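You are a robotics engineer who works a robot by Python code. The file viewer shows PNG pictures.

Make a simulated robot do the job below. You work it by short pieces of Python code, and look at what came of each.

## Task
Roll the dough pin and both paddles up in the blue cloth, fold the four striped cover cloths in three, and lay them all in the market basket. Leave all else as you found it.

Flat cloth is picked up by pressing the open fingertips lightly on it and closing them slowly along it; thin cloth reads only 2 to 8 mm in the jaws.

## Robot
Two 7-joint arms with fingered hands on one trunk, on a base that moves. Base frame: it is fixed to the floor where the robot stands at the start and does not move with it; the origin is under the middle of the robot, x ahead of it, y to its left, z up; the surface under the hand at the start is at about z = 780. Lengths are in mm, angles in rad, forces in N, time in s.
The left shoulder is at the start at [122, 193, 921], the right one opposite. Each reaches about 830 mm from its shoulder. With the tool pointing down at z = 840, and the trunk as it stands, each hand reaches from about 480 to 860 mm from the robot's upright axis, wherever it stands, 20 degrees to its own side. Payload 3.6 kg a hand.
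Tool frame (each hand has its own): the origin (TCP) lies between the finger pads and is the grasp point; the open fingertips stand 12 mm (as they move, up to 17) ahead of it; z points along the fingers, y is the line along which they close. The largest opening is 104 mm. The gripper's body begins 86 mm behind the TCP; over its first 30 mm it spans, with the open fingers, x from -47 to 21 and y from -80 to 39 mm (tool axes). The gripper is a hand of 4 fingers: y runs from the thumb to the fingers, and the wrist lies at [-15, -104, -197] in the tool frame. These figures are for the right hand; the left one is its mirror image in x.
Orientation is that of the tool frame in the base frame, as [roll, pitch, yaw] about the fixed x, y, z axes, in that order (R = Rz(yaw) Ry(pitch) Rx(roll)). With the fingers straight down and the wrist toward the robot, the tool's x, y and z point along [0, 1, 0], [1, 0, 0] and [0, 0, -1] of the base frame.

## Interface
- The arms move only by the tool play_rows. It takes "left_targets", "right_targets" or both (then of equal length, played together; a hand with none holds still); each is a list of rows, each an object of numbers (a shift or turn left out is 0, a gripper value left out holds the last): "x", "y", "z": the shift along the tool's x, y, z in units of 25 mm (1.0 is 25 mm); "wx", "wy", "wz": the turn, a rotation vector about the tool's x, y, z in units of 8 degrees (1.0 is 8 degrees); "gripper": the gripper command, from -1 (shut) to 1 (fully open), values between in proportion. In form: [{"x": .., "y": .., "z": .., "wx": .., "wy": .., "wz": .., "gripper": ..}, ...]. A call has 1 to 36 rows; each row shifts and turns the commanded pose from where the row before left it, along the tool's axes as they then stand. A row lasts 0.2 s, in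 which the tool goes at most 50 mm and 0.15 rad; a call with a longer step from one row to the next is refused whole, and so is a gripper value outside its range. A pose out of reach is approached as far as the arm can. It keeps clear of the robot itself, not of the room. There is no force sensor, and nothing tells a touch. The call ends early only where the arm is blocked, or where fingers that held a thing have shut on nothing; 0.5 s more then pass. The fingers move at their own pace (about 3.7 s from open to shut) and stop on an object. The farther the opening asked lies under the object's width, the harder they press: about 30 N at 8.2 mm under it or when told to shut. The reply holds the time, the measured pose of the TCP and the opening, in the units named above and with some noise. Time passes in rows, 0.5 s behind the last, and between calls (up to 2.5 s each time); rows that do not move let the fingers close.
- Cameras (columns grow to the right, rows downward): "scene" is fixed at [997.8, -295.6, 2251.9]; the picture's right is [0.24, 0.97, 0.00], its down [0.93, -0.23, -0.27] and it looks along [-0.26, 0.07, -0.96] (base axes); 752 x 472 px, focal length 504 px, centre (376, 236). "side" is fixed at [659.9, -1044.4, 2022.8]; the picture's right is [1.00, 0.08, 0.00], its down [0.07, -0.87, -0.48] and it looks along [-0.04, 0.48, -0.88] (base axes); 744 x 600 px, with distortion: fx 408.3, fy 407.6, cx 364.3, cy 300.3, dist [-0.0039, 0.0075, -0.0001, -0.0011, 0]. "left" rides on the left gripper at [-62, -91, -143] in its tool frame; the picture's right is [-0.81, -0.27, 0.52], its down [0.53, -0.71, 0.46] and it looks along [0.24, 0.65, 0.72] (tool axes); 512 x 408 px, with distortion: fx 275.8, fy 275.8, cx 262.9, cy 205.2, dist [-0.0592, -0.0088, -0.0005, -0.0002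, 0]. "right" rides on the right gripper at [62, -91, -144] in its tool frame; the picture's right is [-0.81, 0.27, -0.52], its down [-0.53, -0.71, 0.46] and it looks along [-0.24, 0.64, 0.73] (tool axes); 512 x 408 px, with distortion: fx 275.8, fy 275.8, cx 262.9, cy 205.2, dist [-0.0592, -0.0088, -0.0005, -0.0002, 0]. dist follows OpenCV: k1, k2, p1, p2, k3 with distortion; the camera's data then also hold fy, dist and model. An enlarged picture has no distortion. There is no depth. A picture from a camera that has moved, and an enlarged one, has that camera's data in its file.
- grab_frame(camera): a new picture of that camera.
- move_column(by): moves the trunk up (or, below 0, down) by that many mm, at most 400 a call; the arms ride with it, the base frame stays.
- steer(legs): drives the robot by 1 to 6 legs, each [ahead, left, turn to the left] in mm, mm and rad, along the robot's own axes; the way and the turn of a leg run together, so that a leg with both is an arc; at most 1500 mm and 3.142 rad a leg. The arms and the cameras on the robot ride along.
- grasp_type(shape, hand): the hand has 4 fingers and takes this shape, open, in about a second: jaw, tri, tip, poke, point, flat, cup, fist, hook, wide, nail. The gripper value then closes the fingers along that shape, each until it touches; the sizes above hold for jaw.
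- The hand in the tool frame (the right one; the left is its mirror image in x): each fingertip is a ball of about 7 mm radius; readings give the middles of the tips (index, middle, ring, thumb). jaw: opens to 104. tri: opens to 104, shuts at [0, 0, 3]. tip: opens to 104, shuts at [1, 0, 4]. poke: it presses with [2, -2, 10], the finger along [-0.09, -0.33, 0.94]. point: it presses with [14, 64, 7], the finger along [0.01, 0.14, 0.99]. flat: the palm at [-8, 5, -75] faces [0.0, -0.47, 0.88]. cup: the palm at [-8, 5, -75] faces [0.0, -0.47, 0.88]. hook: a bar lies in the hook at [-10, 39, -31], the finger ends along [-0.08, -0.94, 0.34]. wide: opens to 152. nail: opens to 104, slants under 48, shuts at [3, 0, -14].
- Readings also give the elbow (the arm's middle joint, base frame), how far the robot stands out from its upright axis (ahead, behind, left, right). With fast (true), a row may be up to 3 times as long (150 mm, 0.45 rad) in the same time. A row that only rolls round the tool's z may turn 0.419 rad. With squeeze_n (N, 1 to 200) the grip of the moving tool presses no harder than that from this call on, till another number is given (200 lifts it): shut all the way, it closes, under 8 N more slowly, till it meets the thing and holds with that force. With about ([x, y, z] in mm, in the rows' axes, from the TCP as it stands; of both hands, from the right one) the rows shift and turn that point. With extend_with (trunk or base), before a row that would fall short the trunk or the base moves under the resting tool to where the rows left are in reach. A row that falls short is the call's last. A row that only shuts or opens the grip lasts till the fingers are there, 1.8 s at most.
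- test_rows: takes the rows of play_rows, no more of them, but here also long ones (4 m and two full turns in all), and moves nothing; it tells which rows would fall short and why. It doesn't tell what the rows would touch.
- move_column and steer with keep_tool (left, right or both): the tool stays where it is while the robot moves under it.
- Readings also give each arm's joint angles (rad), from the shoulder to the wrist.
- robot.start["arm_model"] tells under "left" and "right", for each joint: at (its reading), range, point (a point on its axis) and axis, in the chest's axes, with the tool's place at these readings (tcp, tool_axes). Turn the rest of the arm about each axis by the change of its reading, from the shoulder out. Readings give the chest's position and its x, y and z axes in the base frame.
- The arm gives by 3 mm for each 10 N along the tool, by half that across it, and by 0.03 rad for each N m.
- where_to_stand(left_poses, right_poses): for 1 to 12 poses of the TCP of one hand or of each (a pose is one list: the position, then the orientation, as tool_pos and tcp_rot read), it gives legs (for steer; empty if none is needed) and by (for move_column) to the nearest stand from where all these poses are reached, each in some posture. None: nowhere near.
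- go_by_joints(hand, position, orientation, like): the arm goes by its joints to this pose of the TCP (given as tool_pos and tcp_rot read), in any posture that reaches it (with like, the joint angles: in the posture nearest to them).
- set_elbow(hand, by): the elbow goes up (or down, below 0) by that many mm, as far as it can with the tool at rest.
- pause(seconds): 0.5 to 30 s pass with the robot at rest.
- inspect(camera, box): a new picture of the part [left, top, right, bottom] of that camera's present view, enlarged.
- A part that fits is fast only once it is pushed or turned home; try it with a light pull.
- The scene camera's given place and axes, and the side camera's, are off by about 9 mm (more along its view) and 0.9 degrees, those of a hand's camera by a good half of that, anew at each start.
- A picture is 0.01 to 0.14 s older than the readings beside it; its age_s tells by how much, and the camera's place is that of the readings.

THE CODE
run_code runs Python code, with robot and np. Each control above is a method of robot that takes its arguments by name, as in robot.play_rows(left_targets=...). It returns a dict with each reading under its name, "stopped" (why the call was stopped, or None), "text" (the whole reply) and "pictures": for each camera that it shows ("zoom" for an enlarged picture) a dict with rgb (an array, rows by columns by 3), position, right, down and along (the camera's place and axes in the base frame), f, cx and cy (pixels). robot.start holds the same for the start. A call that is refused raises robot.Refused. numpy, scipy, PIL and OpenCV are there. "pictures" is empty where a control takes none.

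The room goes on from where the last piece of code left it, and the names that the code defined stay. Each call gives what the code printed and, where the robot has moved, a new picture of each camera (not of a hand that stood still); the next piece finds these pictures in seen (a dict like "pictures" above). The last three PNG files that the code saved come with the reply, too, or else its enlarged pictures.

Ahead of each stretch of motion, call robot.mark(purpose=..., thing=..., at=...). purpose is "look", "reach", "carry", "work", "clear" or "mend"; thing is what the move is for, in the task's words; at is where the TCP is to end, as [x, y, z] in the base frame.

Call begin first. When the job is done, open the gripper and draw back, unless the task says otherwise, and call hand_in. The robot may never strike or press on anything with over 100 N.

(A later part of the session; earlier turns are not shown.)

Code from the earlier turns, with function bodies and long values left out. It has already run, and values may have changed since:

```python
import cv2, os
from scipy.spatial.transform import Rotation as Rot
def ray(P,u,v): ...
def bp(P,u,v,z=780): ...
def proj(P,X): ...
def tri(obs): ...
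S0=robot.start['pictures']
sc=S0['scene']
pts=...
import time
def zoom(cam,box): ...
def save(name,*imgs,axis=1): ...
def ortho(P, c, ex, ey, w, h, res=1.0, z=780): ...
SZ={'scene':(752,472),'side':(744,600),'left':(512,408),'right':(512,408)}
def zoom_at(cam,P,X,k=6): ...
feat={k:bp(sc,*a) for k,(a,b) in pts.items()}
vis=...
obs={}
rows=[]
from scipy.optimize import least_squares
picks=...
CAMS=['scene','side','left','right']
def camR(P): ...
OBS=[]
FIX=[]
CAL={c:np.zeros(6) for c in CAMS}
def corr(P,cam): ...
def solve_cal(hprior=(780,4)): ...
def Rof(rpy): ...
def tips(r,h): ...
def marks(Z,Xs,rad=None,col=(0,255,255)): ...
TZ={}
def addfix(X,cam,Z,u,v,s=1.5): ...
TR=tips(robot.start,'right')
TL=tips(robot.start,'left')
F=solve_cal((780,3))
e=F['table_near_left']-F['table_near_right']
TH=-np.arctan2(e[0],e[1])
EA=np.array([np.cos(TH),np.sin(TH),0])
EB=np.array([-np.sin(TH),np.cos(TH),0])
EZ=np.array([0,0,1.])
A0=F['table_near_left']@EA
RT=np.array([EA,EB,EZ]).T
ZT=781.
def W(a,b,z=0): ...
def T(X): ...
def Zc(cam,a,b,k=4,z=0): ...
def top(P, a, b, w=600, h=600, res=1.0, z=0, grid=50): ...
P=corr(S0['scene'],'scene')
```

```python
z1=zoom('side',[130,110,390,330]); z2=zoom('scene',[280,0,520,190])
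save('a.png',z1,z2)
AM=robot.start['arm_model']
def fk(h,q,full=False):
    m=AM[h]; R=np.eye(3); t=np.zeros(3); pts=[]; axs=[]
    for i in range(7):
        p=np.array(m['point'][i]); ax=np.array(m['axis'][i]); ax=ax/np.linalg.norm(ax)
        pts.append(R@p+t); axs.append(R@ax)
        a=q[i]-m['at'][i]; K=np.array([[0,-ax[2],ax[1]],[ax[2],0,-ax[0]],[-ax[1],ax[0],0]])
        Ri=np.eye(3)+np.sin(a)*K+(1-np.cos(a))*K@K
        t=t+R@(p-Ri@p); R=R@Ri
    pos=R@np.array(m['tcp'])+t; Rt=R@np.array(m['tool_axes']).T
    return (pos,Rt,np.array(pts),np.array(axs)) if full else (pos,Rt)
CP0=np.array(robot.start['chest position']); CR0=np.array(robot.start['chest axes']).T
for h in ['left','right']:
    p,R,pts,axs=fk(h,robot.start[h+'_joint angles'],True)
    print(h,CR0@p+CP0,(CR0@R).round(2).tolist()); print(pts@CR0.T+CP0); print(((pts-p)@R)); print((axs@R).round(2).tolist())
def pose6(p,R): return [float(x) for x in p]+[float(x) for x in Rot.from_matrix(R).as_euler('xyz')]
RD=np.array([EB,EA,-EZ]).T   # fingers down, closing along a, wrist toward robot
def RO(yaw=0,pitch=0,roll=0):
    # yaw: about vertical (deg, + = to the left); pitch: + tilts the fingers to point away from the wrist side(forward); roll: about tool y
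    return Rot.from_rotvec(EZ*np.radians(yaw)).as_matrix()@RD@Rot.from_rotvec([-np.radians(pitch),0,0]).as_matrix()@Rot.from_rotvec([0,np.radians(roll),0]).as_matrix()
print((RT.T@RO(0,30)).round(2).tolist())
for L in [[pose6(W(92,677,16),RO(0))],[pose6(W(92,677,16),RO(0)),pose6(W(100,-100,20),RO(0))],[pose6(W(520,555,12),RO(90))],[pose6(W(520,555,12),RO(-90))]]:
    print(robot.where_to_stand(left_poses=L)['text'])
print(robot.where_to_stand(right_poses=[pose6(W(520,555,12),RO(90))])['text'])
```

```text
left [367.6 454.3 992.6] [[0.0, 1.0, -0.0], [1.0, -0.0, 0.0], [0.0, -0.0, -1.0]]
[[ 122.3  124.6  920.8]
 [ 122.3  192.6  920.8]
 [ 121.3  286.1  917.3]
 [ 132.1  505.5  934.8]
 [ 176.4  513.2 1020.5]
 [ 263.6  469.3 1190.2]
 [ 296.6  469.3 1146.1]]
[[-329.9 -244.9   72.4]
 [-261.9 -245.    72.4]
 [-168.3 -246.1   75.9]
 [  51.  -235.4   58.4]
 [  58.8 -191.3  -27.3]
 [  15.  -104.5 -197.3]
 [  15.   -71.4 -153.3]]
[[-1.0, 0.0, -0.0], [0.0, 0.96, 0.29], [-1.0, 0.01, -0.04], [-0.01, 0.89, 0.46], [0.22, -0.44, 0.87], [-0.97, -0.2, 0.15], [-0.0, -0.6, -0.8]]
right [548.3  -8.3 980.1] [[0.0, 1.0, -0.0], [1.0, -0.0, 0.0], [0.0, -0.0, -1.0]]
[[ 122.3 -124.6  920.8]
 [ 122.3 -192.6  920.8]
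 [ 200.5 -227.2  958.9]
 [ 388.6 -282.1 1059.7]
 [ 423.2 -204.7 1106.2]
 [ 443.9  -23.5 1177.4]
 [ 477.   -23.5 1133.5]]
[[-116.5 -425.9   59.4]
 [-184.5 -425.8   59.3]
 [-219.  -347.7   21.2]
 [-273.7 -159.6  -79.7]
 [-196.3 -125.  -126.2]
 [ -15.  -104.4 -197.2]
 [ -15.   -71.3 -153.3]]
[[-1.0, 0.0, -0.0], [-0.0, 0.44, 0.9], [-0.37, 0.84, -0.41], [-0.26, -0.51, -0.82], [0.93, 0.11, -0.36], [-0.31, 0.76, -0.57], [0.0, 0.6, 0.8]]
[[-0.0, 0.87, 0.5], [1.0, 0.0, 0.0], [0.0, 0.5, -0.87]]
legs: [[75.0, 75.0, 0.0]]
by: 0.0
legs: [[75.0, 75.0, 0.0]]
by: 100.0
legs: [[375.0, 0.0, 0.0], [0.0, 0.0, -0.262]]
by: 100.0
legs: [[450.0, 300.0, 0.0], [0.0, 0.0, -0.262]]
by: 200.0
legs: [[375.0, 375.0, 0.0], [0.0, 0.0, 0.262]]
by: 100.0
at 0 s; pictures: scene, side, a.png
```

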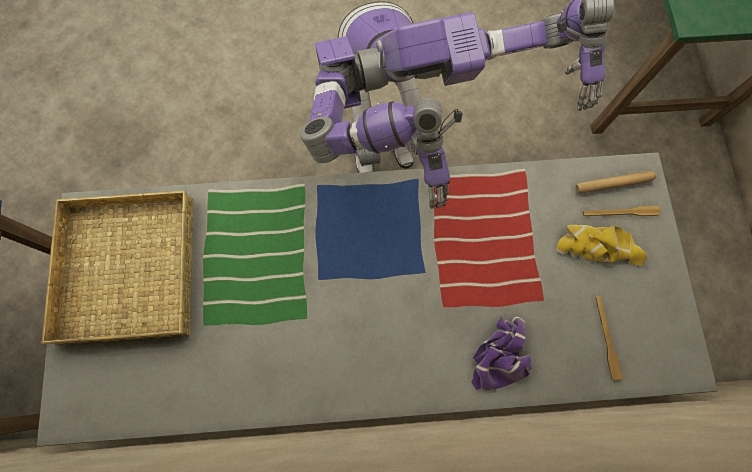

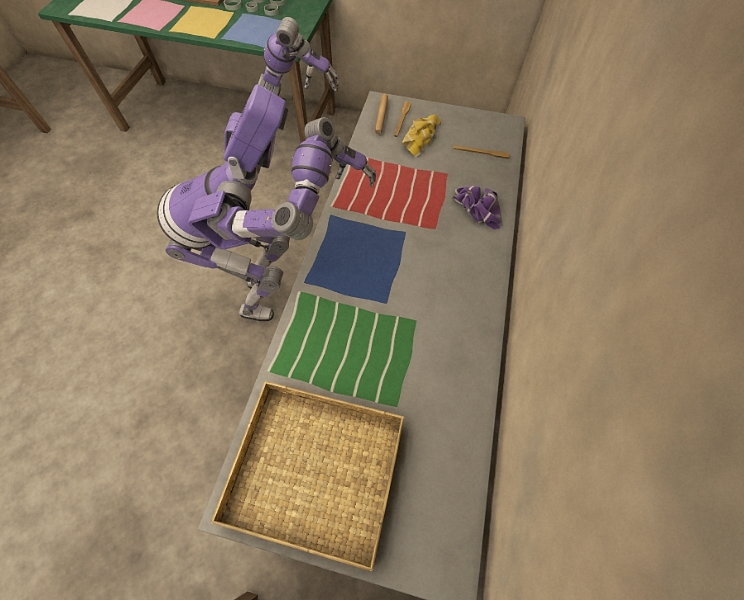

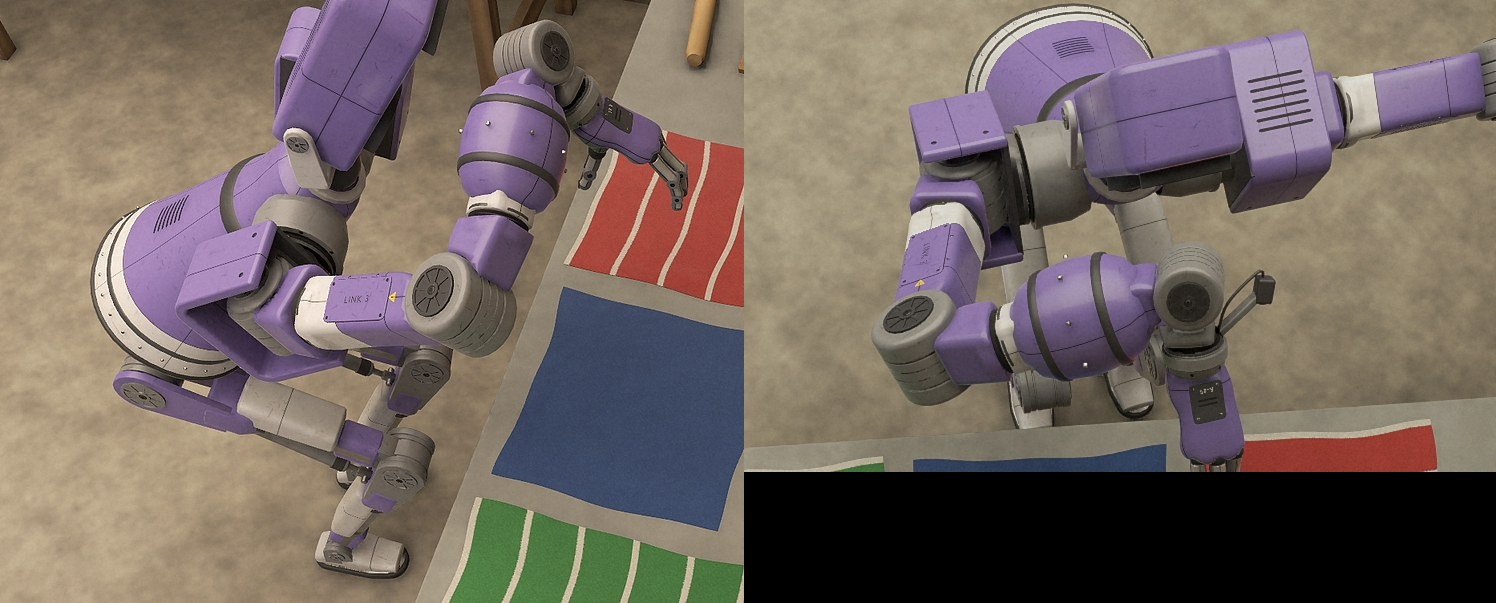

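```python
def wts(L=None,Rr=None):
    kw={}
    if L: kw['left_poses']=[pose6(W(*p[:3]),RO(*p[3:])) for p in L]
    if Rr: kw['right_poses']=[pose6(W(*p[:3]),RO(*p[3:])) for p in Rr]
    r=robot.where_to_stand(**kw)
    x,y,h=LAST['robot x, y, heading']
    if r.get('legs') is None: return r['text']
    for l in r['legs']:
        x+=l[0]*np.cos(h)-l[1]*np.sin(h); y+=l[0]*np.sin(h)+l[1]*np.cos(h); h+=l[2]
    return 'axis a,b',T([x,y,0])[:2],'turn',round(np.degrees(h-TH)),'by',r['by']
LAST=robot.start
print(T([0,0,0]))
print('fold',wts([(45,20,14,0),(425,20,14,0),(160,20,160,0)],[(45,-220,14,0),(425,-220,14,0),(160,-220,160,0)]))
print('fold2',wts([(45,20,14,0),(425,20,14,0),(300,20,30,0,-30),(160,20,30,0,30)],[(45,-220,14,0),(425,-220,14,0),(300,-220,30,0,-30),(160,-220,30,0,30)]))
print('tools',wts([(92,677,16,0)],[(540,555,14,90)]))
print('tools',wts([(192,690,16,0)],[(540,555,14,90)]))
print('place',wts([(192,690,16,0),(150,-100,20,0)]))
zl=zoom('left',[200,200,400,380])
save('a.png',zl,zoom('scene',[560,0,752,170]))
P=corr(S0['scene'],'scene'); Q=corr(S0['side'],'side'); Lc=corr(S0['left'],'left')
print('side table corner',T(tri([(P,675,37),(Q,313,36)])[0]), 'foot',T(bp(P,597,132,0)),T(bp(Q,303,140,0)))
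print('table foot',T(bp(Lc,322,322,0)))
```

```text
[-408.9    0.  -781. ]
fold ('axis a,b', array([-124.2, -330.6]), 'turn', 10, 'by', 300.0)
fold2 ('axis a,b', array([-149.9, -182.9]), 'turn', 10, 'by', 300.0)
tools ('axis a,b', array([-165.9,  347.2]), 'turn', 70, 'by', 0.0)
tools ('axis a,b', array([-117.7,  507.9]), 'turn', 40, 'by', 100.0)
place ('axis a,b', array([-275.2,   99.9]), 'turn', -5, 'by', 0.0)
side table corner [-257.3  824.7  229. ] foot [-464.1 1075.8 -781. ] [-590.5 1295.5 -781. ]
table foot [  43.6  800.2 -781. ]
at 0 s; pictures: scene, side, a.png
```

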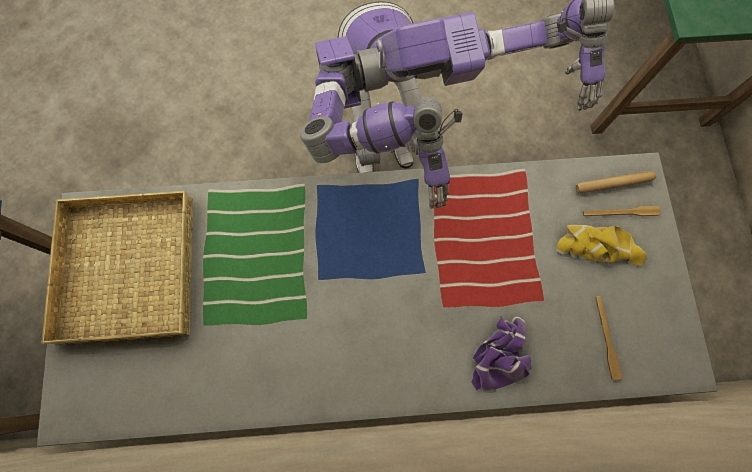

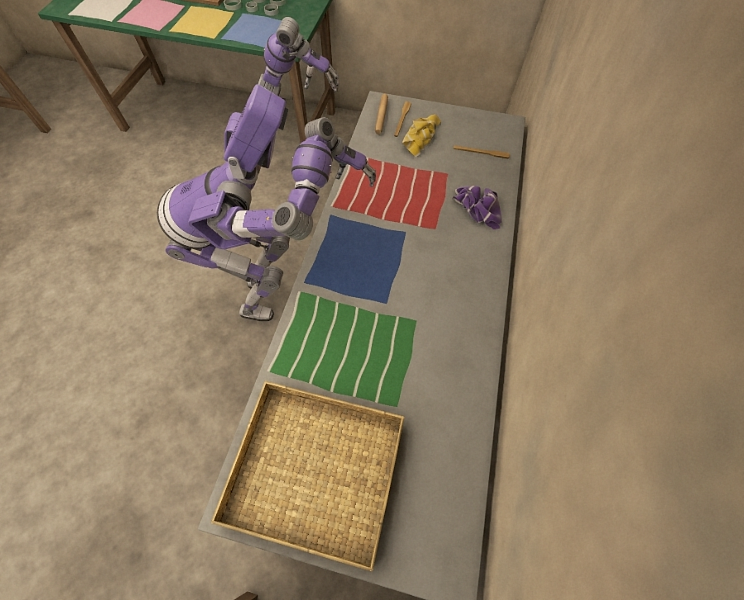

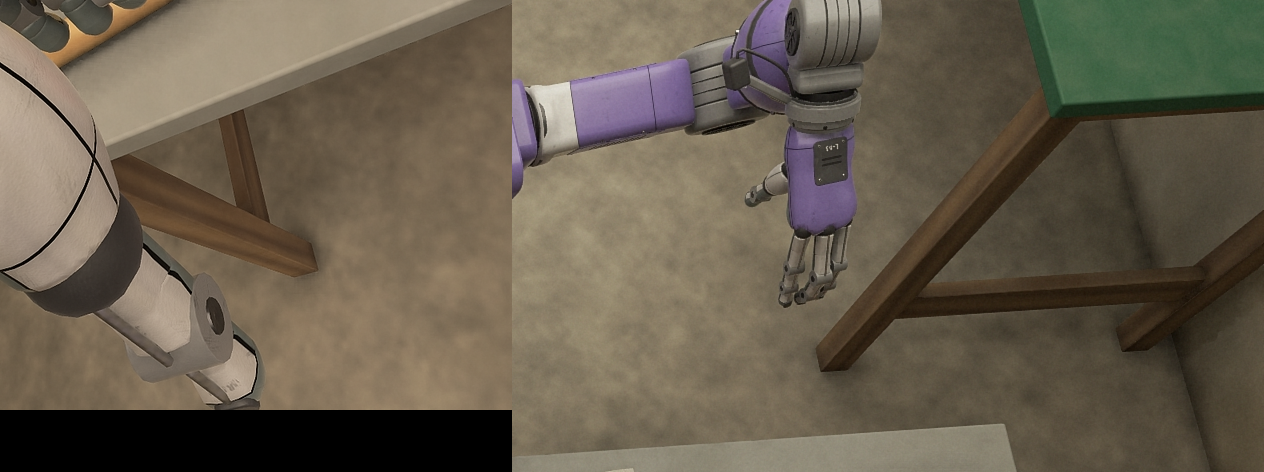

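```python
from scipy.spatial.transform import Slerp
CMD={}; GR={'left':1.0,'right':1.0}; FLOG=[]
def sync(r,hands=('left','right')):
    for h in hands: CMD[h]=(np.array(r[h+'_tool_pos'],float),Rof(r[h+'_tcp_rot']))
def ypr(R):
    M=RD.T@R
    # R = Rz(yaw) RD Rx(-pitch) Ry(roll)  ->  RD^T R = Rz(-yaw) Rx(-pitch) Ry(roll)
    e=Rot.from_matrix(M).as_euler('ZXY',degrees=True); return np.array([-e[0],-e[1],e[2]])
def upd(r,show=True):
    global LAST
    LAST=r
    for h in ('left','right'):
        FLOG.append((h,r[h+'_shape'],r[h+'_opening'],np.array(r[h+'_fingertips'])))
    if show: status()
    if r.get('stopped'): print('STOPPED:',r['stopped'])
    return r
def status(hands=('left','right')):
    r=LAST; x,y,hd=r['robot x, y, heading']
    print('t',r['clock'],'axis',T([x,y,0])[:2],'turn %.1f'%np.degrees(hd-TH),'chest',T(r['chest position']),'bow %.1f'%np.degrees(np.arccos(r['chest axes'][2][2])),r['trunk travel left (down, up)'])
    for h in hands:
        p=np.array(r[h+'_tool_pos']); R=Rof(r[h+'_tcp_rot'])
        print(' ',h,T(p),'ypr',ypr(R),'err',(p-CMD[h][0])@RT,'open',r[h+'_opening'],'tipz',T(tips(r,h))[:,2],'elbow',T(r[h+'_elbow']).round(),'q',np.round(r[h+'_joint angles'],2).tolist())
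def gv(mm): return float(np.clip(mm/52-1,-1,1))
def wp(a,b,z,yaw=0,pitch=0,roll=0,g=None,v=40,n=None): return dict(p=W(a,b,z),R=RO(yaw,pitch,roll),g=g,v=v,n=n)
def plan(L=None,Rr=None,wmax=0.14,smooth=0):
    H={h:w for h,w in (('left',L),('right',Rr)) if w}
    K=max(len(w) for w in H.values()); cur={h:CMD[h] for h in H}; seq={h:[] for h in H}
    for k in range(K):
        n=1; tg={}
        for h,w in H.items():
            t=w[k] if k<len(w) and w[k] is not None else dict(p=cur[h][0],R=cur[h][1],g=None,v=40,n=None)
            tg[h]=t; d=np.linalg.norm(t['p']-cur[h][0]); an=Rot.from_matrix(cur[h][1].T@t['R']).magnitude()
            n=max(n,int(np.ceil(d/t['v']-1e-6)),int(np.ceil(an/wmax-1e-6)),t['n'] or 0)
        for h,t in tg.items():
            p0,R0=cur[h]; rv=Rot.from_matrix(R0.T@t['R']).as_rotvec()
            for i in range(1,n+1):
                s=i/n; g=t['g']
                if isinstance(g,tuple): g=g[0]+(g[1]-g[0])*s
                seq[h].append([p0+(t['p']-p0)*s,R0@Rot.from_rotvec(rv*s).as_matrix(),g])
            cur[h]=(t['p'],t['R'])
    for h in seq:
        for _ in range(smooth):
            P_=np.array([CMD[h][0]]+[s[0] for s in seq[h]])
            for i in range(1,len(P_)-1): seq[h][i-1][0]=0.25*P_[i-1]+0.5*P_[i]+0.25*P_[i+1]
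    return seq
def torows(h,sq,start=None):
    p,R=start or CMD[h]; rows=[]
    for q,Q,g in sq:
        d=R.T@(q-p)/25; w=Rot.from_matrix(R.T@Q).as_rotvec()/np.radians(8)
        row=dict(x=float(d[0]),y=float(d[1]),z=float(d[2]),wx=float(w[0]),wy=float(w[1]),wz=float(w[2]))
        if g is not None: row['gripper']=gv(g)
        rows.append(row); p,R=q,Q
    return rows
def test(seq):
    n=len(next(iter(seq.values())))
    st=int(np.ceil(n/36)); idx=sorted(set(list(range(st-1,n,st))[:35]+[n-1]))
    return robot.test_rows(**{h+'_targets':torows(h,[s[i] for i in idx]) for h,s in seq.items()})
def play(seq,show=True,**kw):
    n=len(next(iter(seq.values())))
    for i in range(0,n,36):
        r=robot.play_rows(**{h+'_targets':torows(h,s[i:i+36]) for h,s in seq.items()},**kw)
        for h,s in seq.items(): CMD[h]=(s[i:i+36][-1][0],s[i:i+36][-1][1])
        upd(r,False)
        if r.get('stopped') or 'short' in r['text']:
            print(r['text']); break
    if show: status(tuple(seq))
    return r
def drive(a,b,turn=0,via=(),**kw):
    x,y,hd=LAST['robot x, y, heading']; legs=[]
    for (aa,bb,tt) in list(via)+[(a,b,turn)]:
        X=W(aa,bb); h1=TH+np.radians(tt); dh=h1-hd
        d=np.array([X[0]-x,X[1]-y]); hm=hd+dh/2; k=1 if abs(dh)<1e-4 else (dh/2)/np.sin(dh/2)
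        legs.append([float(k*(d[0]*np.cos(hm)+d[1]*np.sin(hm))),float(k*(-d[0]*np.sin(hm)+d[1]*np.cos(hm))),float(dh)])
        x,y,hd=X[0],X[1],h1
    r=robot.steer(legs=legs,**kw); sync(r); return upd(r)
def column(by,**kw):
    r=robot.move_column(by=by,**kw); sync(r); return upd(r)
def mark(purpose,thing,a,b,z): robot.mark(purpose=purpose,thing=thing,at=[float(x) for x in W(a,b,z)])
sync(robot.start); status()
t=test(plan([wp(92,677,100,5),wp(92,677,16,5)])); print({k:v for k,v in t.items() if k!='pictures'})
mark('reach','dough pin',92,677,16)
t0=time.time()
r=column(100,keep_tool='both'); print(r['text']); print(time.time()-t0)
```

```text
t 0.0 axis [-410.1    0.3] turn 9.9 chest [-302.9   17.9  153.2] bow 42.1 [-154.0, 382.0]
  left [-121.9  509.2  211.6] ypr [ 9.6 -0.1  0. ] err [0. 0. 0.] open 103.8 tipz [208.4 207.3 211.6 209.5] elbow [-363.  521.  154.] q [0.44, 1.53, 1.39, 1.84, 1.67, -2.01, 0.25]
  right [133.2  82.8 199.3] ypr [ 9.6 -0.   0. ] err [0. 0. 0.] open 103.8 tipz [196.3 195.7 198.7 196.4] elbow [  22. -213.  279.] q [2.76, 0.38, -1.28, 1.68, 1.41, -1.8, 1.25]
{'stopped': None, 'text': 'every row is in reach\nleft fingertips at the last pose, as now bent (base frame): [[664.0, 573.0, 794.0], [666.0, 590.0, 793.0], [669.0, 607.0, 797.0], [548.0, 589.0, 795.0]]', 'every row is in reach': '', 'left fingertips at the last pose, as now bent (base frame)': [[664.0, 573.0, 794.0], [666.0, 590.0, 793.0], [669.0, 607.0, 797.0], [548.0, 589.0, 795.0]]}
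t 2.2 axis [-410.1    0.3] turn 9.9 chest [-330.5   13.2  256. ] bow 36.6 [-254.0, 282.0]
  left [-121.8  509.1  211.2] ypr [ 9.6 -0.1  0. ] err [0. 0. 0.] open 103.8 tipz [208.  206.9 211.2 209.1] elbow [-408.  507.  183.] q [0.31, 1.29, 1.21, 2.04, 1.53, -1.83, 0.21]
  right [133.2  82.8 198.8] ypr [ 9.5 -0.1  0. ] err [0. 0. 0.] open 103.8 tipz [195.7 195.1 198.1 196. ] elbow [  11. -231.  334.] q [2.51, 0.44, -1.43, 1.81, 1.26, -1.63, 1.35]
clock: 2.2
left_tool_pos: [367.7, 454.3, 992.2]
left_tcp_rot: [-3.14, 0.0, 1.571]
left_opening: 103.8
left_shape: jaw
left_fingertips: [[-5.3, 58.7, 3.1], [10.7, 58.5, 4.2], [28.0, 60.4, -0.1], [0.5, -58.8, 2.2]]
left_joint angles: [0.307, 1.286, 1.211, 2.044, 1.527, -1.834, 0.213]
left_elbow: [85.0, 500.0, 964.0]
right_tool_pos: [548.3, -8.5, 979.8]
right_tcp_rot: [-3.14, 0.0, 1.569]
right_opening: 103.8
right_shape: jaw
right_fingertips: [[5.0, 57.8, 3.0], [-11.3, 58.9, 3.6], [-28.2, 59.3, 0.6], [-0.6, -59.3, 2.9]]
right_joint angles: [2.506, 0.436, -1.433, 1.813, 1.262, -1.632, 1.347]
right_elbow: [376.0, -298.0, 1115.0]
trunk travel left (down, up): [-254.0, 282.0]
robot x, y, heading: [-1.2, 0.5, 0.005]
stands out: [620.0, 290.0, 570.0, 360.0]
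chest position: [79.5, -0.0, 1037.0]
chest axes: [[0.8026, 0.0, -0.5966], [0.0, 1.0, 0.0], [0.5966, 0.0, 0.8026]]
1.653299331665039
at 2 s; pictures: scene, side
```

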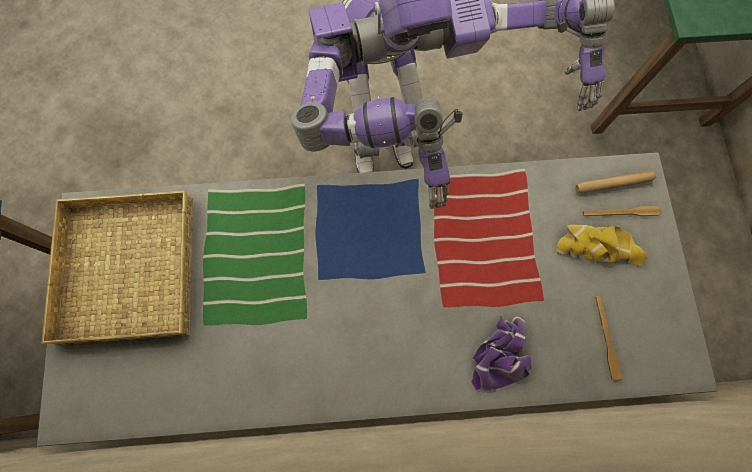

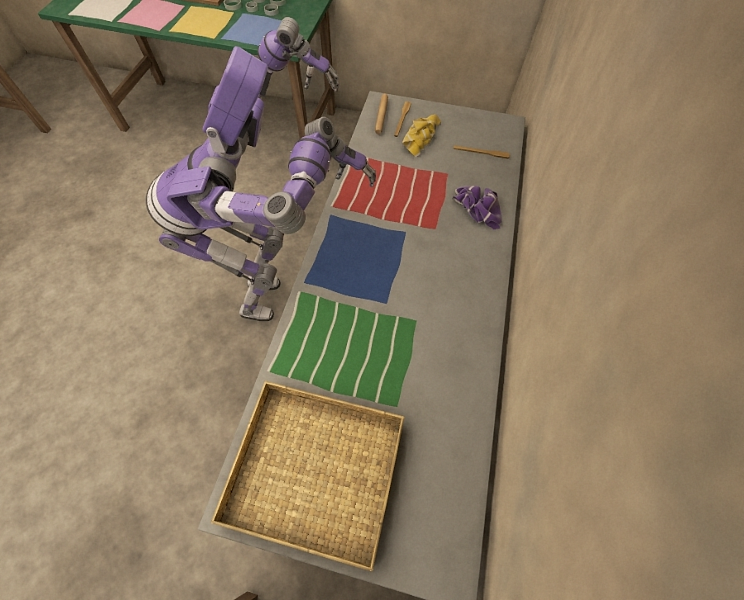

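```python
CH=[(0,107.5,934.2,42.1),(100,79.5,1037.0,36.6)]
def chest(stand):
    a,b,turn,by=stand
    C=np.array(CH); deg=min(len(C)-1,2)
    x,z,bow=[np.polyval(np.polyfit(C[:,0],C[:,i],deg),by) for i in (1,2,3)]
    Rz=Rot.from_rotvec(EZ*(TH+np.radians(turn))).as_matrix()
    o=W(a,b); o[2]=0
    return o+Rz@np.array([x,0,z]), Rz@Rot.from_rotvec([0,np.radians(bow),0]).as_matrix()
RNG={h:np.array(AM[h]['range']) for h in ('left','right')}
def ik(h,p,R,stand,q0,it=60,mid=0.02):
    cp,cR=chest(stand); pt=cR.T@(p-cp); Rt=cR.T@R; q=np.array(q0,float); lo,hi=RNG[h].T
    for i in range(it):
        pos,Rc,pts,axs=fk(h,q,True)
        e=np.r_[(pt-pos)/300,Rot.from_matrix(Rt@Rc.T).as_rotvec()]
        if np.linalg.norm(e)<2e-3 and i>8: break
        J=np.r_[np.cross(axs,pos-pts).T/300,axs.T]
        Ji=J.T@np.linalg.inv(J@J.T+2e-3*np.eye(6))
        u=(2*q-lo-hi)/(hi-lo); gq=-u**5
        dq=Ji@e+(np.eye(7)-Ji@J)@gq*(0.3 if i<it-15 else 0)
        dq*=min(1,0.4/np.abs(dq).max()); q=np.clip(q+dq,lo,hi)
    pos,Rc,pts,axs=fk(h,q,True)
    err=np.linalg.norm(pt-pos)+300*Rot.from_matrix(Rt@Rc.T).magnitude()
    return q,err,np.min(np.minimum(q-lo,hi-q)),T(pts[3]@cR.T+cp),np.linalg.norm(pts[5]-pts[1])
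def chk(h,poses,stand,q0=None):
    q=q0 if q0 is not None else LAST[h+'_joint angles']
    print(h,stand)
    for ps in poses:
        q,err,m,el,d=ik(h,W(*ps[:3]),RO(*ps[3:]),stand,q)
        print('   ',ps,'err %.0f margin %.2f dist %.0f'%(err,m,d),'elbow',el.round(),q.round(2).tolist())
for st in [(-330,100,0,100),(-300,130,0,100)]:
    chk('left',[(92,677,16,5),(122,-100,18,0),(192,690,12,-2),(160,-80,14,0)],st)
for st in [(-170,280,0,100),(-150,250,-10,100),(-150,400,-15,100)]:
    chk('left',[(530,555,12,90),(500,555,12,90),(530,555,12,-90)],st)
```

```text
left (-330, 100, 0, 100)
    (92, 677, 16, 5) err 0 margin 0.72 dist 450 elbow [-270.  581.  126.] [0.19, 1.1, 0.84, 1.65, 1.28, -1.28, -0.19]
    (122, -100, 18, 0) err 1 margin 0.03 dist 455 elbow [ 29. 186. 112.] [1.72, -0.26, -1.27, 1.63, 0.37, -1.98, 1.42]
    (192, 690, 12, -2) err 0 margin 1.04 dist 528 elbow [-180.  600.  212.] [1.29, 1.44, -0.61, 1.21, 1.69, -0.97, -0.39]
    (160, -80, 14, 0) err 1 margin 0.12 dist 462 elbow [ 42. 210. 121.] [1.76, -0.18, -1.26, 1.59, 0.42, -1.88, 1.38]
left (-300, 130, 0, 100)
    (92, 677, 16, 5) err 0 margin 0.66 dist 409 elbow [-269.  597.  108.] [0.09, 0.99, 0.97, 1.85, 1.24, -1.34, -0.13]
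    (122, -100, 18, 0) err 1 margin 0.01 dist 465 elbow [ 50. 187. 121.] [1.73, -0.36, -1.33, 1.58, 0.39, -2.0, 1.5]
    (192, 690, 12, -2) err 0 margin 0.93 dist 486 elbow [-188.  635.  256.] [1.28, 1.64, -0.81, 1.46, 1.81, -0.77, -0.27]
    (160, -80, 14, 0) err 1 margin 0.11 dist 468 elbow [ 69. 214. 135.] [1.81, -0.26, -1.34, 1.56, 0.48, -1.9, 1.49]
left (-170, 280, 0, 100)
    (530, 555, 12, 90) err 215 margin 0.00 dist 574 elbow [203. 619. 245.] [-0.9, 2.57, 1.33, 0.81, 1.17, -1.72, 2.03]
    (500, 555, 12, 90) err 134 margin 0.00 dist 554 elbow [202. 619. 255.] [-0.86, 2.57, 1.28, 1.0, 1.23, -1.73, 2.13]
    (530, 555, 12, -90) err 535 margin 0.00 dist 601 elbow [203. 618. 240.] [-0.94, 2.57, 1.52, 0.03, 2.14, -1.72, 3.0]
left (-150, 250, -10, 100)
    (530, 555, 12, 90) err 0 margin 0.08 dist 539 elbow [259. 548. 302.] [-0.63, 2.49, 0.82, 1.12, 1.49, -1.52, 2.15]
    (500, 555, 12, 90) err 0 margin 0.16 dist 509 elbow [244. 573. 314.] [-0.56, 2.41, 0.8, 1.32, 1.46, -1.55, 2.26]
    (530, 555, 12, -90) err 17 margin 0.00 dist 601 elbow [275. 521. 226.] [-1.0, 2.56, 1.58, 0.03, 2.21, -1.74, -1.91]
left (-150, 400, -15, 100)
    (530, 555, 12, 90) err 27 margin 0.00 dist 535 elbow [294. 634. 285.] [-0.73, 2.57, 1.04, 1.15, 1.46, -1.73, 2.37]
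    (500, 555, 12, 90) err 0 margin 0.01 dist 506 elbow [289. 640. 307.] [-0.64, 2.56, 0.93, 1.34, 1.54, -1.7, 2.49]
    (530, 555, 12, -90) err 1 margin 0.29 dist 562 elbow [265. 715. 257.] [-0.83, 2.28, 1.2, 0.93, 2.45, -1.24, -1.45]
at 2 s; pictures: none, as the robot has not moved
```

```python
SEED={'left':[[0.9,0.6,0.2,1.6,0.6,-1.2,0.2],[1.4,0.5,-0.6,1.3,0.8,-1.0,0.0],[1.6,0.9,-1.0,1.2,1.2,-1.3,0.8]]}
SEED['right']=SEED['left']
def best(h,ps,stand):
    out=[ik(h,W(*ps[:3]),RO(*ps[3:]),stand,s) for s in SEED[h]]
    out.sort(key=lambda o:(o[1]>3,-o[2] if o[1]<=3 else o[1])); return out[0]
def chk2(h,poses,stand):
    print(h,stand)
    for ps in poses:
        q,err,m,el,d=best(h,ps,stand)
        print('   ',ps,'err %.0f margin %.2f dist %.0f'%(err,m,d),'elbow',el.round(),q.round(2).tolist())
for st in [(-330,50,0,100),(-330,60,-10,100)]:
    chk2('left',[(92,677,16,5),(122,-100,18,0),(192,680,12,-2),(160,-90,14,0)],st)
for st in [(-170,280,0,100),(-170,200,-10,100),(-160,400,-15,100),(-180,400,-25,100)]:
    chk2('left',[(530,555,12,90),(500,555,12,90),(530,555,12,-90),(500,555,12,-90)],st)
```

```text
left (-330, 50, 0, 100)
    (92, 677, 16, 5) err 0 margin 0.76 dist 494 elbow [-262.  552.  283.] [1.5, 1.8, -1.17, 1.42, 2.04, -0.7, -0.45]
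    (122, -100, 18, 0) err 0 margin 0.18 dist 414 elbow [ 71. 199. 190.] [2.03, -0.05, -1.52, 1.82, 0.77, -1.82, 1.74]
    (192, 680, 12, -2) err 0 margin 0.92 dist 560 elbow [-156.  544.  207.] [1.53, 1.37, -0.78, 0.96, 1.74, -1.04, -0.59]
    (160, -90, 14, 0) err 0 margin 0.25 dist 431 elbow [ 71. 213. 182.] [2.0, -0.0, -1.48, 1.74, 0.73, -1.76, 1.62]
left (-330, 60, -10, 100)
    (92, 677, 16, 5) err 0 margin 0.66 dist 489 elbow [-236.  520.  124.] [-0.03, 1.0, 1.23, 1.45, 1.31, -1.35, -0.43]
    (122, -100, 18, 0) err 1 margin 0.13 dist 388 elbow [104. 191. 194.] [2.05, 0.13, -1.52, 1.94, 0.81, -1.88, 1.85]
    (192, 680, 12, -2) err 0 margin 0.79 dist 550 elbow [-144.  531.  167.] [0.41, 1.28, 0.66, 1.04, 1.46, -1.22, -0.6]
    (160, -90, 14, 0) err 0 margin 0.19 dist 403 elbow [104. 209. 185.] [2.01, 0.19, -1.48, 1.87, 0.76, -1.82, 1.72]
left (-170, 280, 0, 100)
    (530, 555, 12, 90) err 0 margin 0.21 dist 591 elbow [234. 518. 209.] [2.07, 0.23, -1.27, 0.59, 0.64, -1.79, 1.82]
    (500, 555, 12, 90) err 0 margin 0.09 dist 561 elbow [221. 568. 200.] [2.04, 0.4, -1.31, 0.94, 0.74, -1.92, 1.96]
    (530, 555, 12, -90) err 50 margin 0.09 dist 602 elbow [228. 555. 237.] [2.13, 0.34, -0.9, 0.12, 1.54, -1.69, -1.78]
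    (500, 555, 12, -90) err 22 margin 0.00 dist 601 elbow [229. 552. 245.] [2.14, 0.32, -0.75, 0.03, 1.37, -1.71, -1.84]
left (-170, 200, -10, 100)
    (530, 555, 12, 90) err 0 margin 0.19 dist 564 elbow [233. 515. 199.] [1.99, 0.73, -1.22, 0.92, 0.69, -1.81, 1.8]
    (500, 555, 12, 90) err 0 margin 0.12 dist 534 elbow [213. 549. 197.] [1.96, 0.85, -1.24, 1.16, 0.76, -1.88, 1.9]
    (530, 555, 12, -90) err 61 margin 0.11 dist 603 elbow [242. 505. 240.] [2.11, 0.67, -0.72, 0.14, 1.35, -1.81, -1.91]
    (500, 555, 12, -90) err 36 margin 0.00 dist 601 elbow [242. 504. 251.] [2.14, 0.66, -0.58, 0.03, 1.18, -1.82, -1.99]
left (-160, 400, -15, 100)
    (530, 555, 12, 90) err 0 margin 0.01 dist 546 elbow [248. 478. 101.] [1.64, -0.06, 0.22, 1.07, -0.96, -2.0, 1.32]
    (500, 555, 12, 90) err 1 margin 0.01 dist 516 elbow [227. 457.  78.] [1.56, -0.15, 0.3, 1.28, -1.11, -2.0, 1.19]
    (530, 555, 12, -90) err 0 margin 0.45 dist 572 elbow [259. 694. 181.] [1.87, 0.77, -0.89, 0.83, 1.72, -1.56, -1.32]
    (500, 555, 12, -90) err 0 margin 0.50 dist 543 elbow [237. 729. 171.] [1.78, 0.89, -0.88, 1.09, 1.77, -1.51, -1.2]
left (-180, 400, -25, 100)
    (530, 555, 12, 90) err 0 margin 0.01 dist 535 elbow [286. 627. 212.] [2.05, 0.83, -1.4, 1.15, 0.95, -2.0, 2.21]
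    (500, 555, 12, 90) err 1 margin 0.09 dist 505 elbow [228. 421.  78.] [1.57, -0.05, 0.53, 1.35, -1.22, -1.91, 1.09]
    (530, 555, 12, -90) err 0 margin 0.44 dist 572 elbow [257. 683. 185.] [1.79, 0.99, -0.82, 0.84, 1.77, -1.57, -1.36]
    (500, 555, 12, -90) err 0 margin 0.51 dist 543 elbow [233. 719. 180.] [1.66, 1.11, -0.79, 1.09, 1.85, -1.5, -1.25]
at 2 s; pictures: none, as the robot has not moved
```

```python
mark('reach','dough pin',92,677,16)
drive(-330,50,0)
sq=plan([wp(92,672,90,5.7,g=56)],[wp(90,-290,170,0)])
print(test(sq)['text'])
r=play(sq)
print(r['left_fingertips'])
def hand(h,k=None,X=None):
    P=corr(robot.grab_frame(camera=h)['pictures'][h],h)
    if k: return corr(zoom_at(h,P,X,k),h)
    return P
Lc=hand('left')
save('a.png',top(Lc,130,680,640,460,0.6,z=16),top(Zc('scene',130,680,4,16),130,680,640,460,0.6,z=16))
```

```text
t 3.8 axis [-327.6   49.7] turn -0.2 chest [-247.    47.5  256. ] bow 36.6 [-253.0, 284.0]
  left [ 43.  500.8 211.8] ypr [-0.2 -0.   0. ] err [0. 0. 0.] open 103.8 tipz [208.7 207.6 211.9 209.6] elbow [-238.  547.  183.] q [0.31, 1.29, 1.21, 2.04, 1.53, -1.83, 0.21]
  right [221.8  37.3 199.5] ypr [-0.2 -0.   0. ] err [0. 0. 0.] open 103.8 tipz [196.5 195.9 198.9 196.6] elbow [  49. -251.  334.] q [2.51, 0.44, -1.43, 1.81, 1.26, -1.63, 1.35]
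every row is in reach
left fingertips at the last pose, as now bent (base frame): [[663.0, 569.0, 868.0], [666.0, 586.0, 867.0], [668.0, 603.0, 871.0], [547.0, 583.0, 869.0]]
right fingertips at the last pose, as now bent (base frame): [[502.0, -372.0, 947.0], [500.0, -389.0, 946.0], [497.0, -406.0, 950.0], [385.0, -359.0, 949.0]]
t 6.1 axis [-327.3   49.9] turn -0.2 chest [-246.1   47.8  255.4] bow 36.7 [-253.0, 284.0]
  left [ 92.7 672.   89.8] ypr [ 5.8 -0.2 -0.2] err [ 0.7 -0.  -0.2] open 55.1 tipz [85.2 85.5 89.7 87.4] elbow [-239.  544.  167.] q [0.27, 1.25, 0.93, 1.44, 1.36, -1.43, -0.29]
  right [  89.5 -289.8  169.7] ypr [-0.2  0.1  0.1] err [-0.5  0.2 -0.3] open 103.8 tipz [166.8 166.2 169.1 166.7] elbow [-233. -458.  253.] q [2.38, 1.66, -1.24, 2.31, 1.5, -1.44, 0.67]
[[-5.4, 34.7, 4.5], [10.8, 34.6, 4.1], [27.6, 35.9, -0.1], [0.6, -36.2, 2.5]]
at 6 s; pictures: scene, right, left, side, a.png
```

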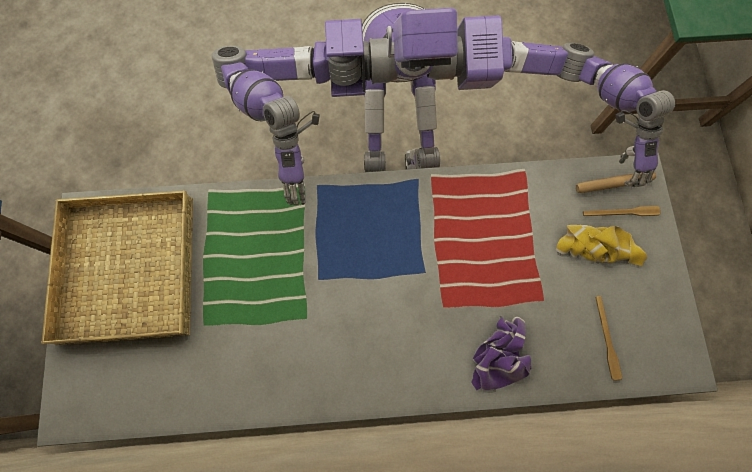

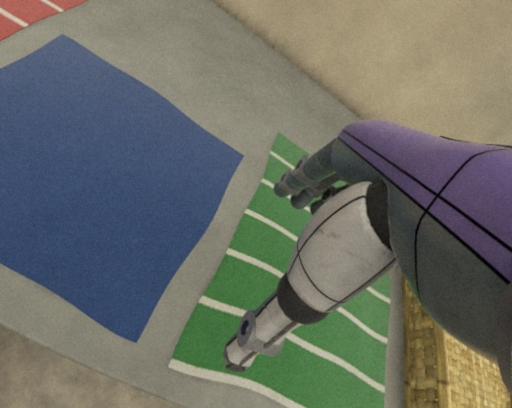

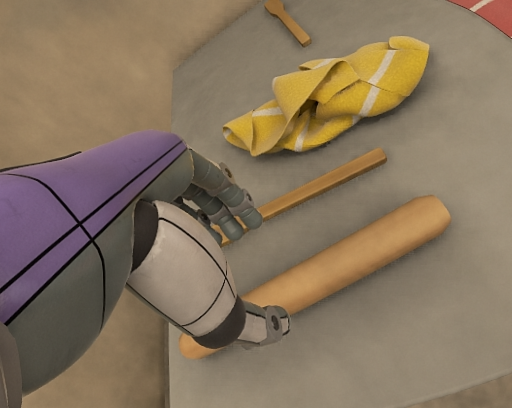

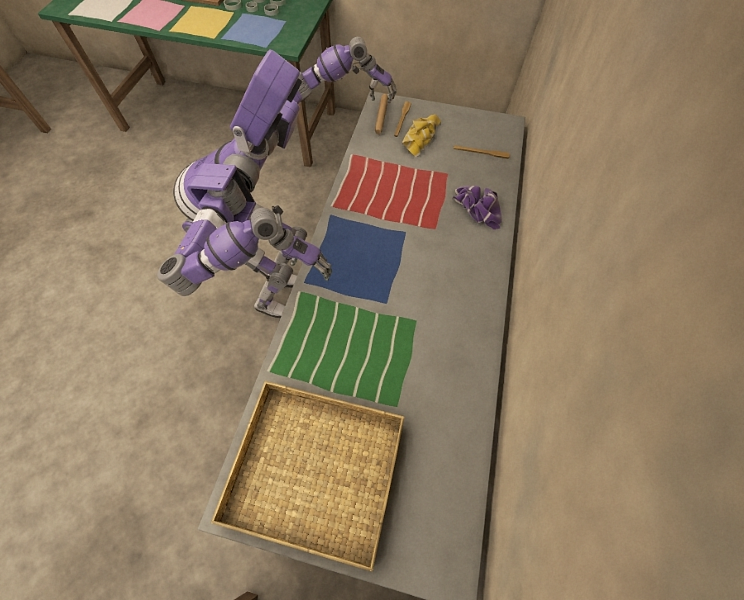

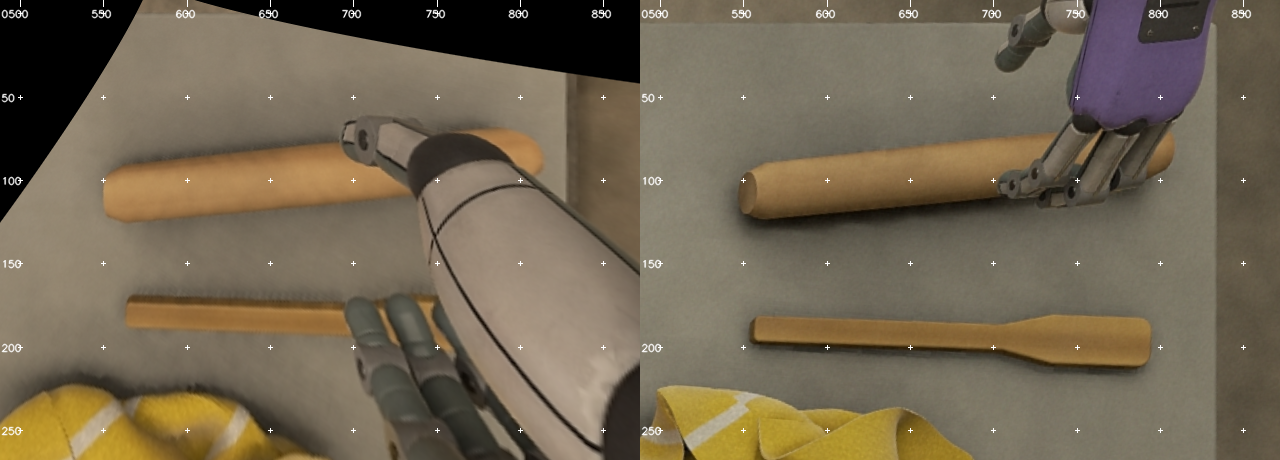

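```python
mark('reach','dough pin',95.5,673,18)
play(plan([wp(95.5,673,35,5.8,g=52,v=30),wp(95.5,673,18,5.8,v=12)]),show=False)
r=play(plan([wp(95.5,673,18,5.8,g=0,n=1)]),squeeze_n=15)
print(r['left_fingertips'])
mark('carry','dough pin',122,-100,21)
r=play(plan([wp(95.5,673,40,5.8,v=12),wp(98,640,90,5,v=30)]))
```

```text
t 9.0 axis [-327.3   49.9] turn -0.2 chest [-246.4   47.8  256.1] bow 36.6 [-253.0, 284.0]
  left [ 96.3 673.   18. ] ypr [ 5.7 -0.2  0.1] err [ 0.8 -0.   0. ] open 29.3 tipz [14.2 15.4 16.9 15.3] elbow [-250.  536.  142.] q [0.24, 1.17, 0.82, 1.44, 1.34, -1.26, -0.34]
[[-5.8, 20.4, 3.7], [11.1, 21.4, 2.5], [27.7, 21.3, 1.1], [-1.7, -24.1, 2.8]]
t 10.3 axis [-327.3   49.9] turn -0.2 chest [-246.4   47.9  256.1] bow 36.6 [-253.0, 284.0]
  left [ 98.7 640.1  90. ] ypr [ 5.4 -0.1  0.2] err [0.7 0.1 0. ] open 29.3 tipz [85.4 87.5 89.  87.2] elbow [-245.  542.  160.] q [0.25, 1.22, 0.94, 1.58, 1.33, -1.43, -0.19]
at 10 s; pictures: scene, left, side
```

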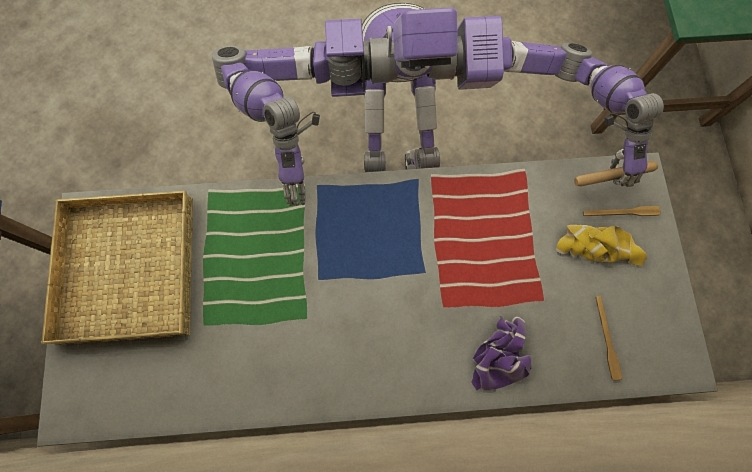

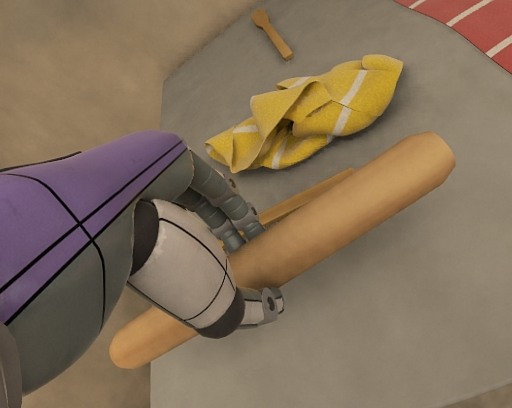

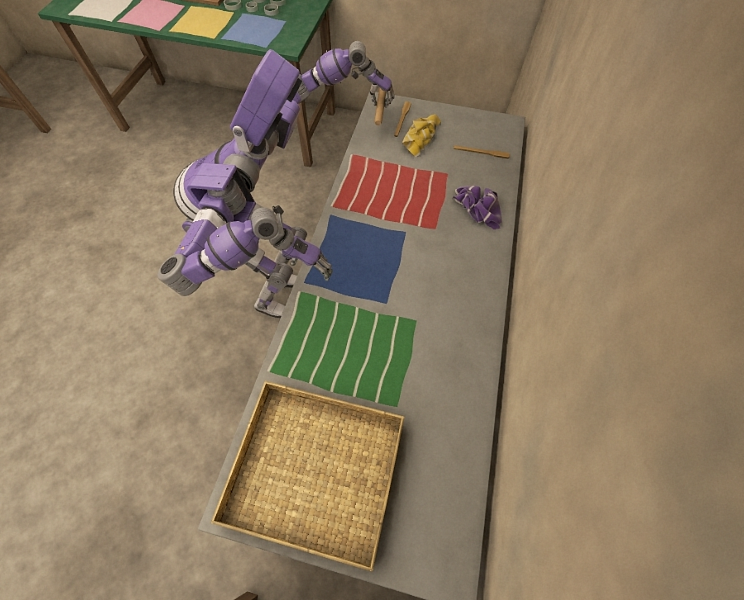

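```python
sq=plan([wp(135,400,95,0,v=48),wp(135,50,90,0,v=48),wp(122,-102,50,0,v=35)],smooth=2)
print(test(sq)['text'])
r=play(sq)
save('a.png',top(Zc('scene',150,-100,4,48),150,-100,700,460,0.6,z=48),top(Zc('side',150,-100,4,48),150,-100,700,460,0.6,z=48))
```

```text
every row is in reach
left fingertips at the last pose, as now bent (base frame): [[527.0, -198.0, 827.0], [529.0, -182.0, 828.0], [531.0, -165.0, 830.0], [483.0, -186.0, 828.0]]
t 15.5 axis [-327.3   50. ] turn -0.2 chest [-246.3   48.1  256. ] bow 36.6 [-253.0, 284.0]
  left [ 122.3 -101.8   50.1] ypr [-0.   0.  -0.1] err [0.3 0.2 0.1] open 28.4 tipz [46.3 46.2 50.3 47.3] elbow [ 80. 196. 250.] q [2.23, -0.04, -1.58, 1.84, 0.97, -1.75, 1.84]
at 15 s; pictures: scene, left, side, a.png
```

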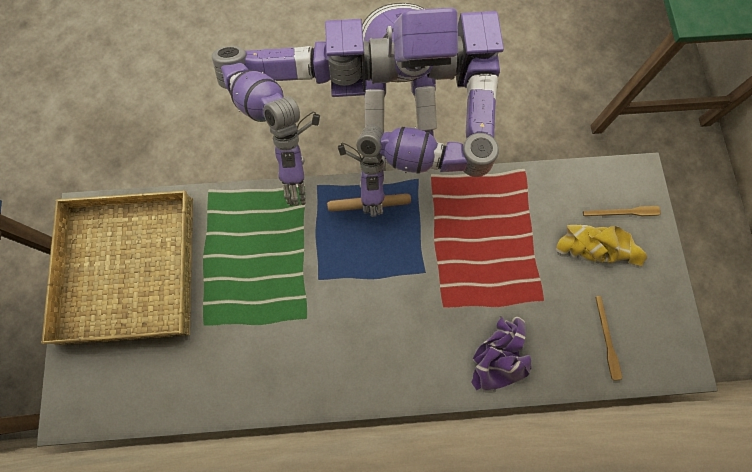

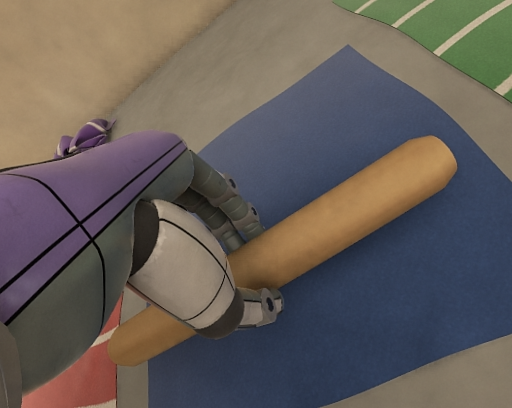

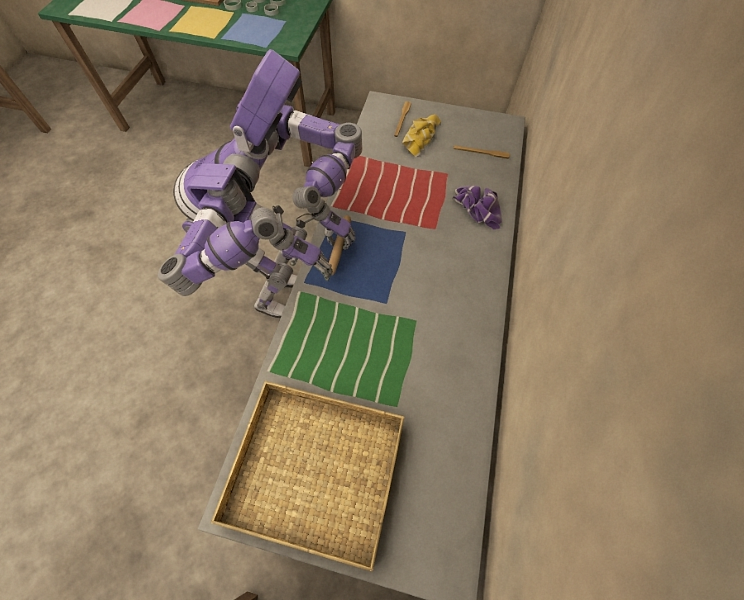

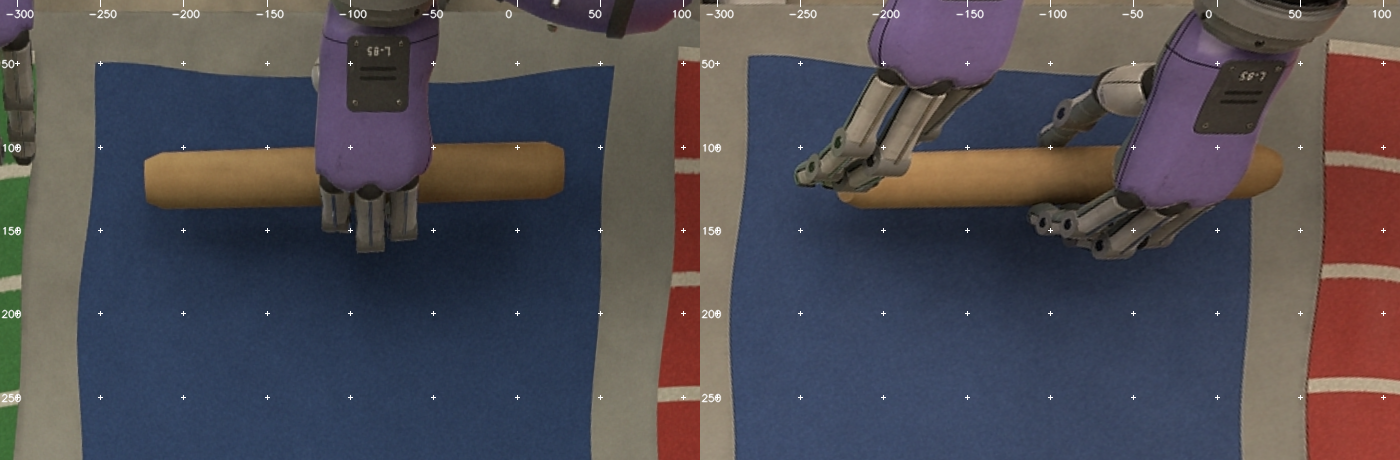

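```python
mark('carry','dough pin',127,-106,19.5)
play(plan([wp(127,-106,27,-1.7,v=12),wp(127,-106,19.5,-1.7,v=4)]))
mark('clear','dough pin',127,-106,75)
play(plan([wp(127,-106,19.5,-1.7,g=44,n=3),wp(127,-106,75,-1.7,v=22)]))
save('a.png',top(Zc('scene',150,-100,4,18),150,-100,700,460,0.6,z=18),top(Zc('side',150,-100,4,18),150,-100,700,460,0.6,z=18))
```

```text
t 16.8 axis [-327.3   49.9] turn -0.2 chest [-246.3   47.8  255.9] bow 36.6 [-253.0, 284.0]
  left [ 127.6 -106.4   19.6] ypr [-1.8 -0.  -0.1] err [ 0.6 -0.4  0.1] open 28.4 tipz [15.8 15.7 19.7 16.8] elbow [ 80. 196. 232.] q [2.18, -0.04, -1.63, 1.82, 0.9, -1.69, 1.82]
t 19.3 axis [-327.3   49.9] turn -0.2 chest [-246.6   47.7  257.3] bow 36.6 [-253.0, 284.0]
  left [ 127.6 -106.5   75.9] ypr [-1.8  0.1 -0.1] err [ 0.6 -0.5  0.9] open 43.5 tipz [71.8 72.4 74.8 72.9] elbow [ 79. 196. 274.] q [2.3, -0.04, -1.56, 1.82, 1.03, -1.72, 1.79]
at 19 s; pictures: scene, left, side, a.png
```

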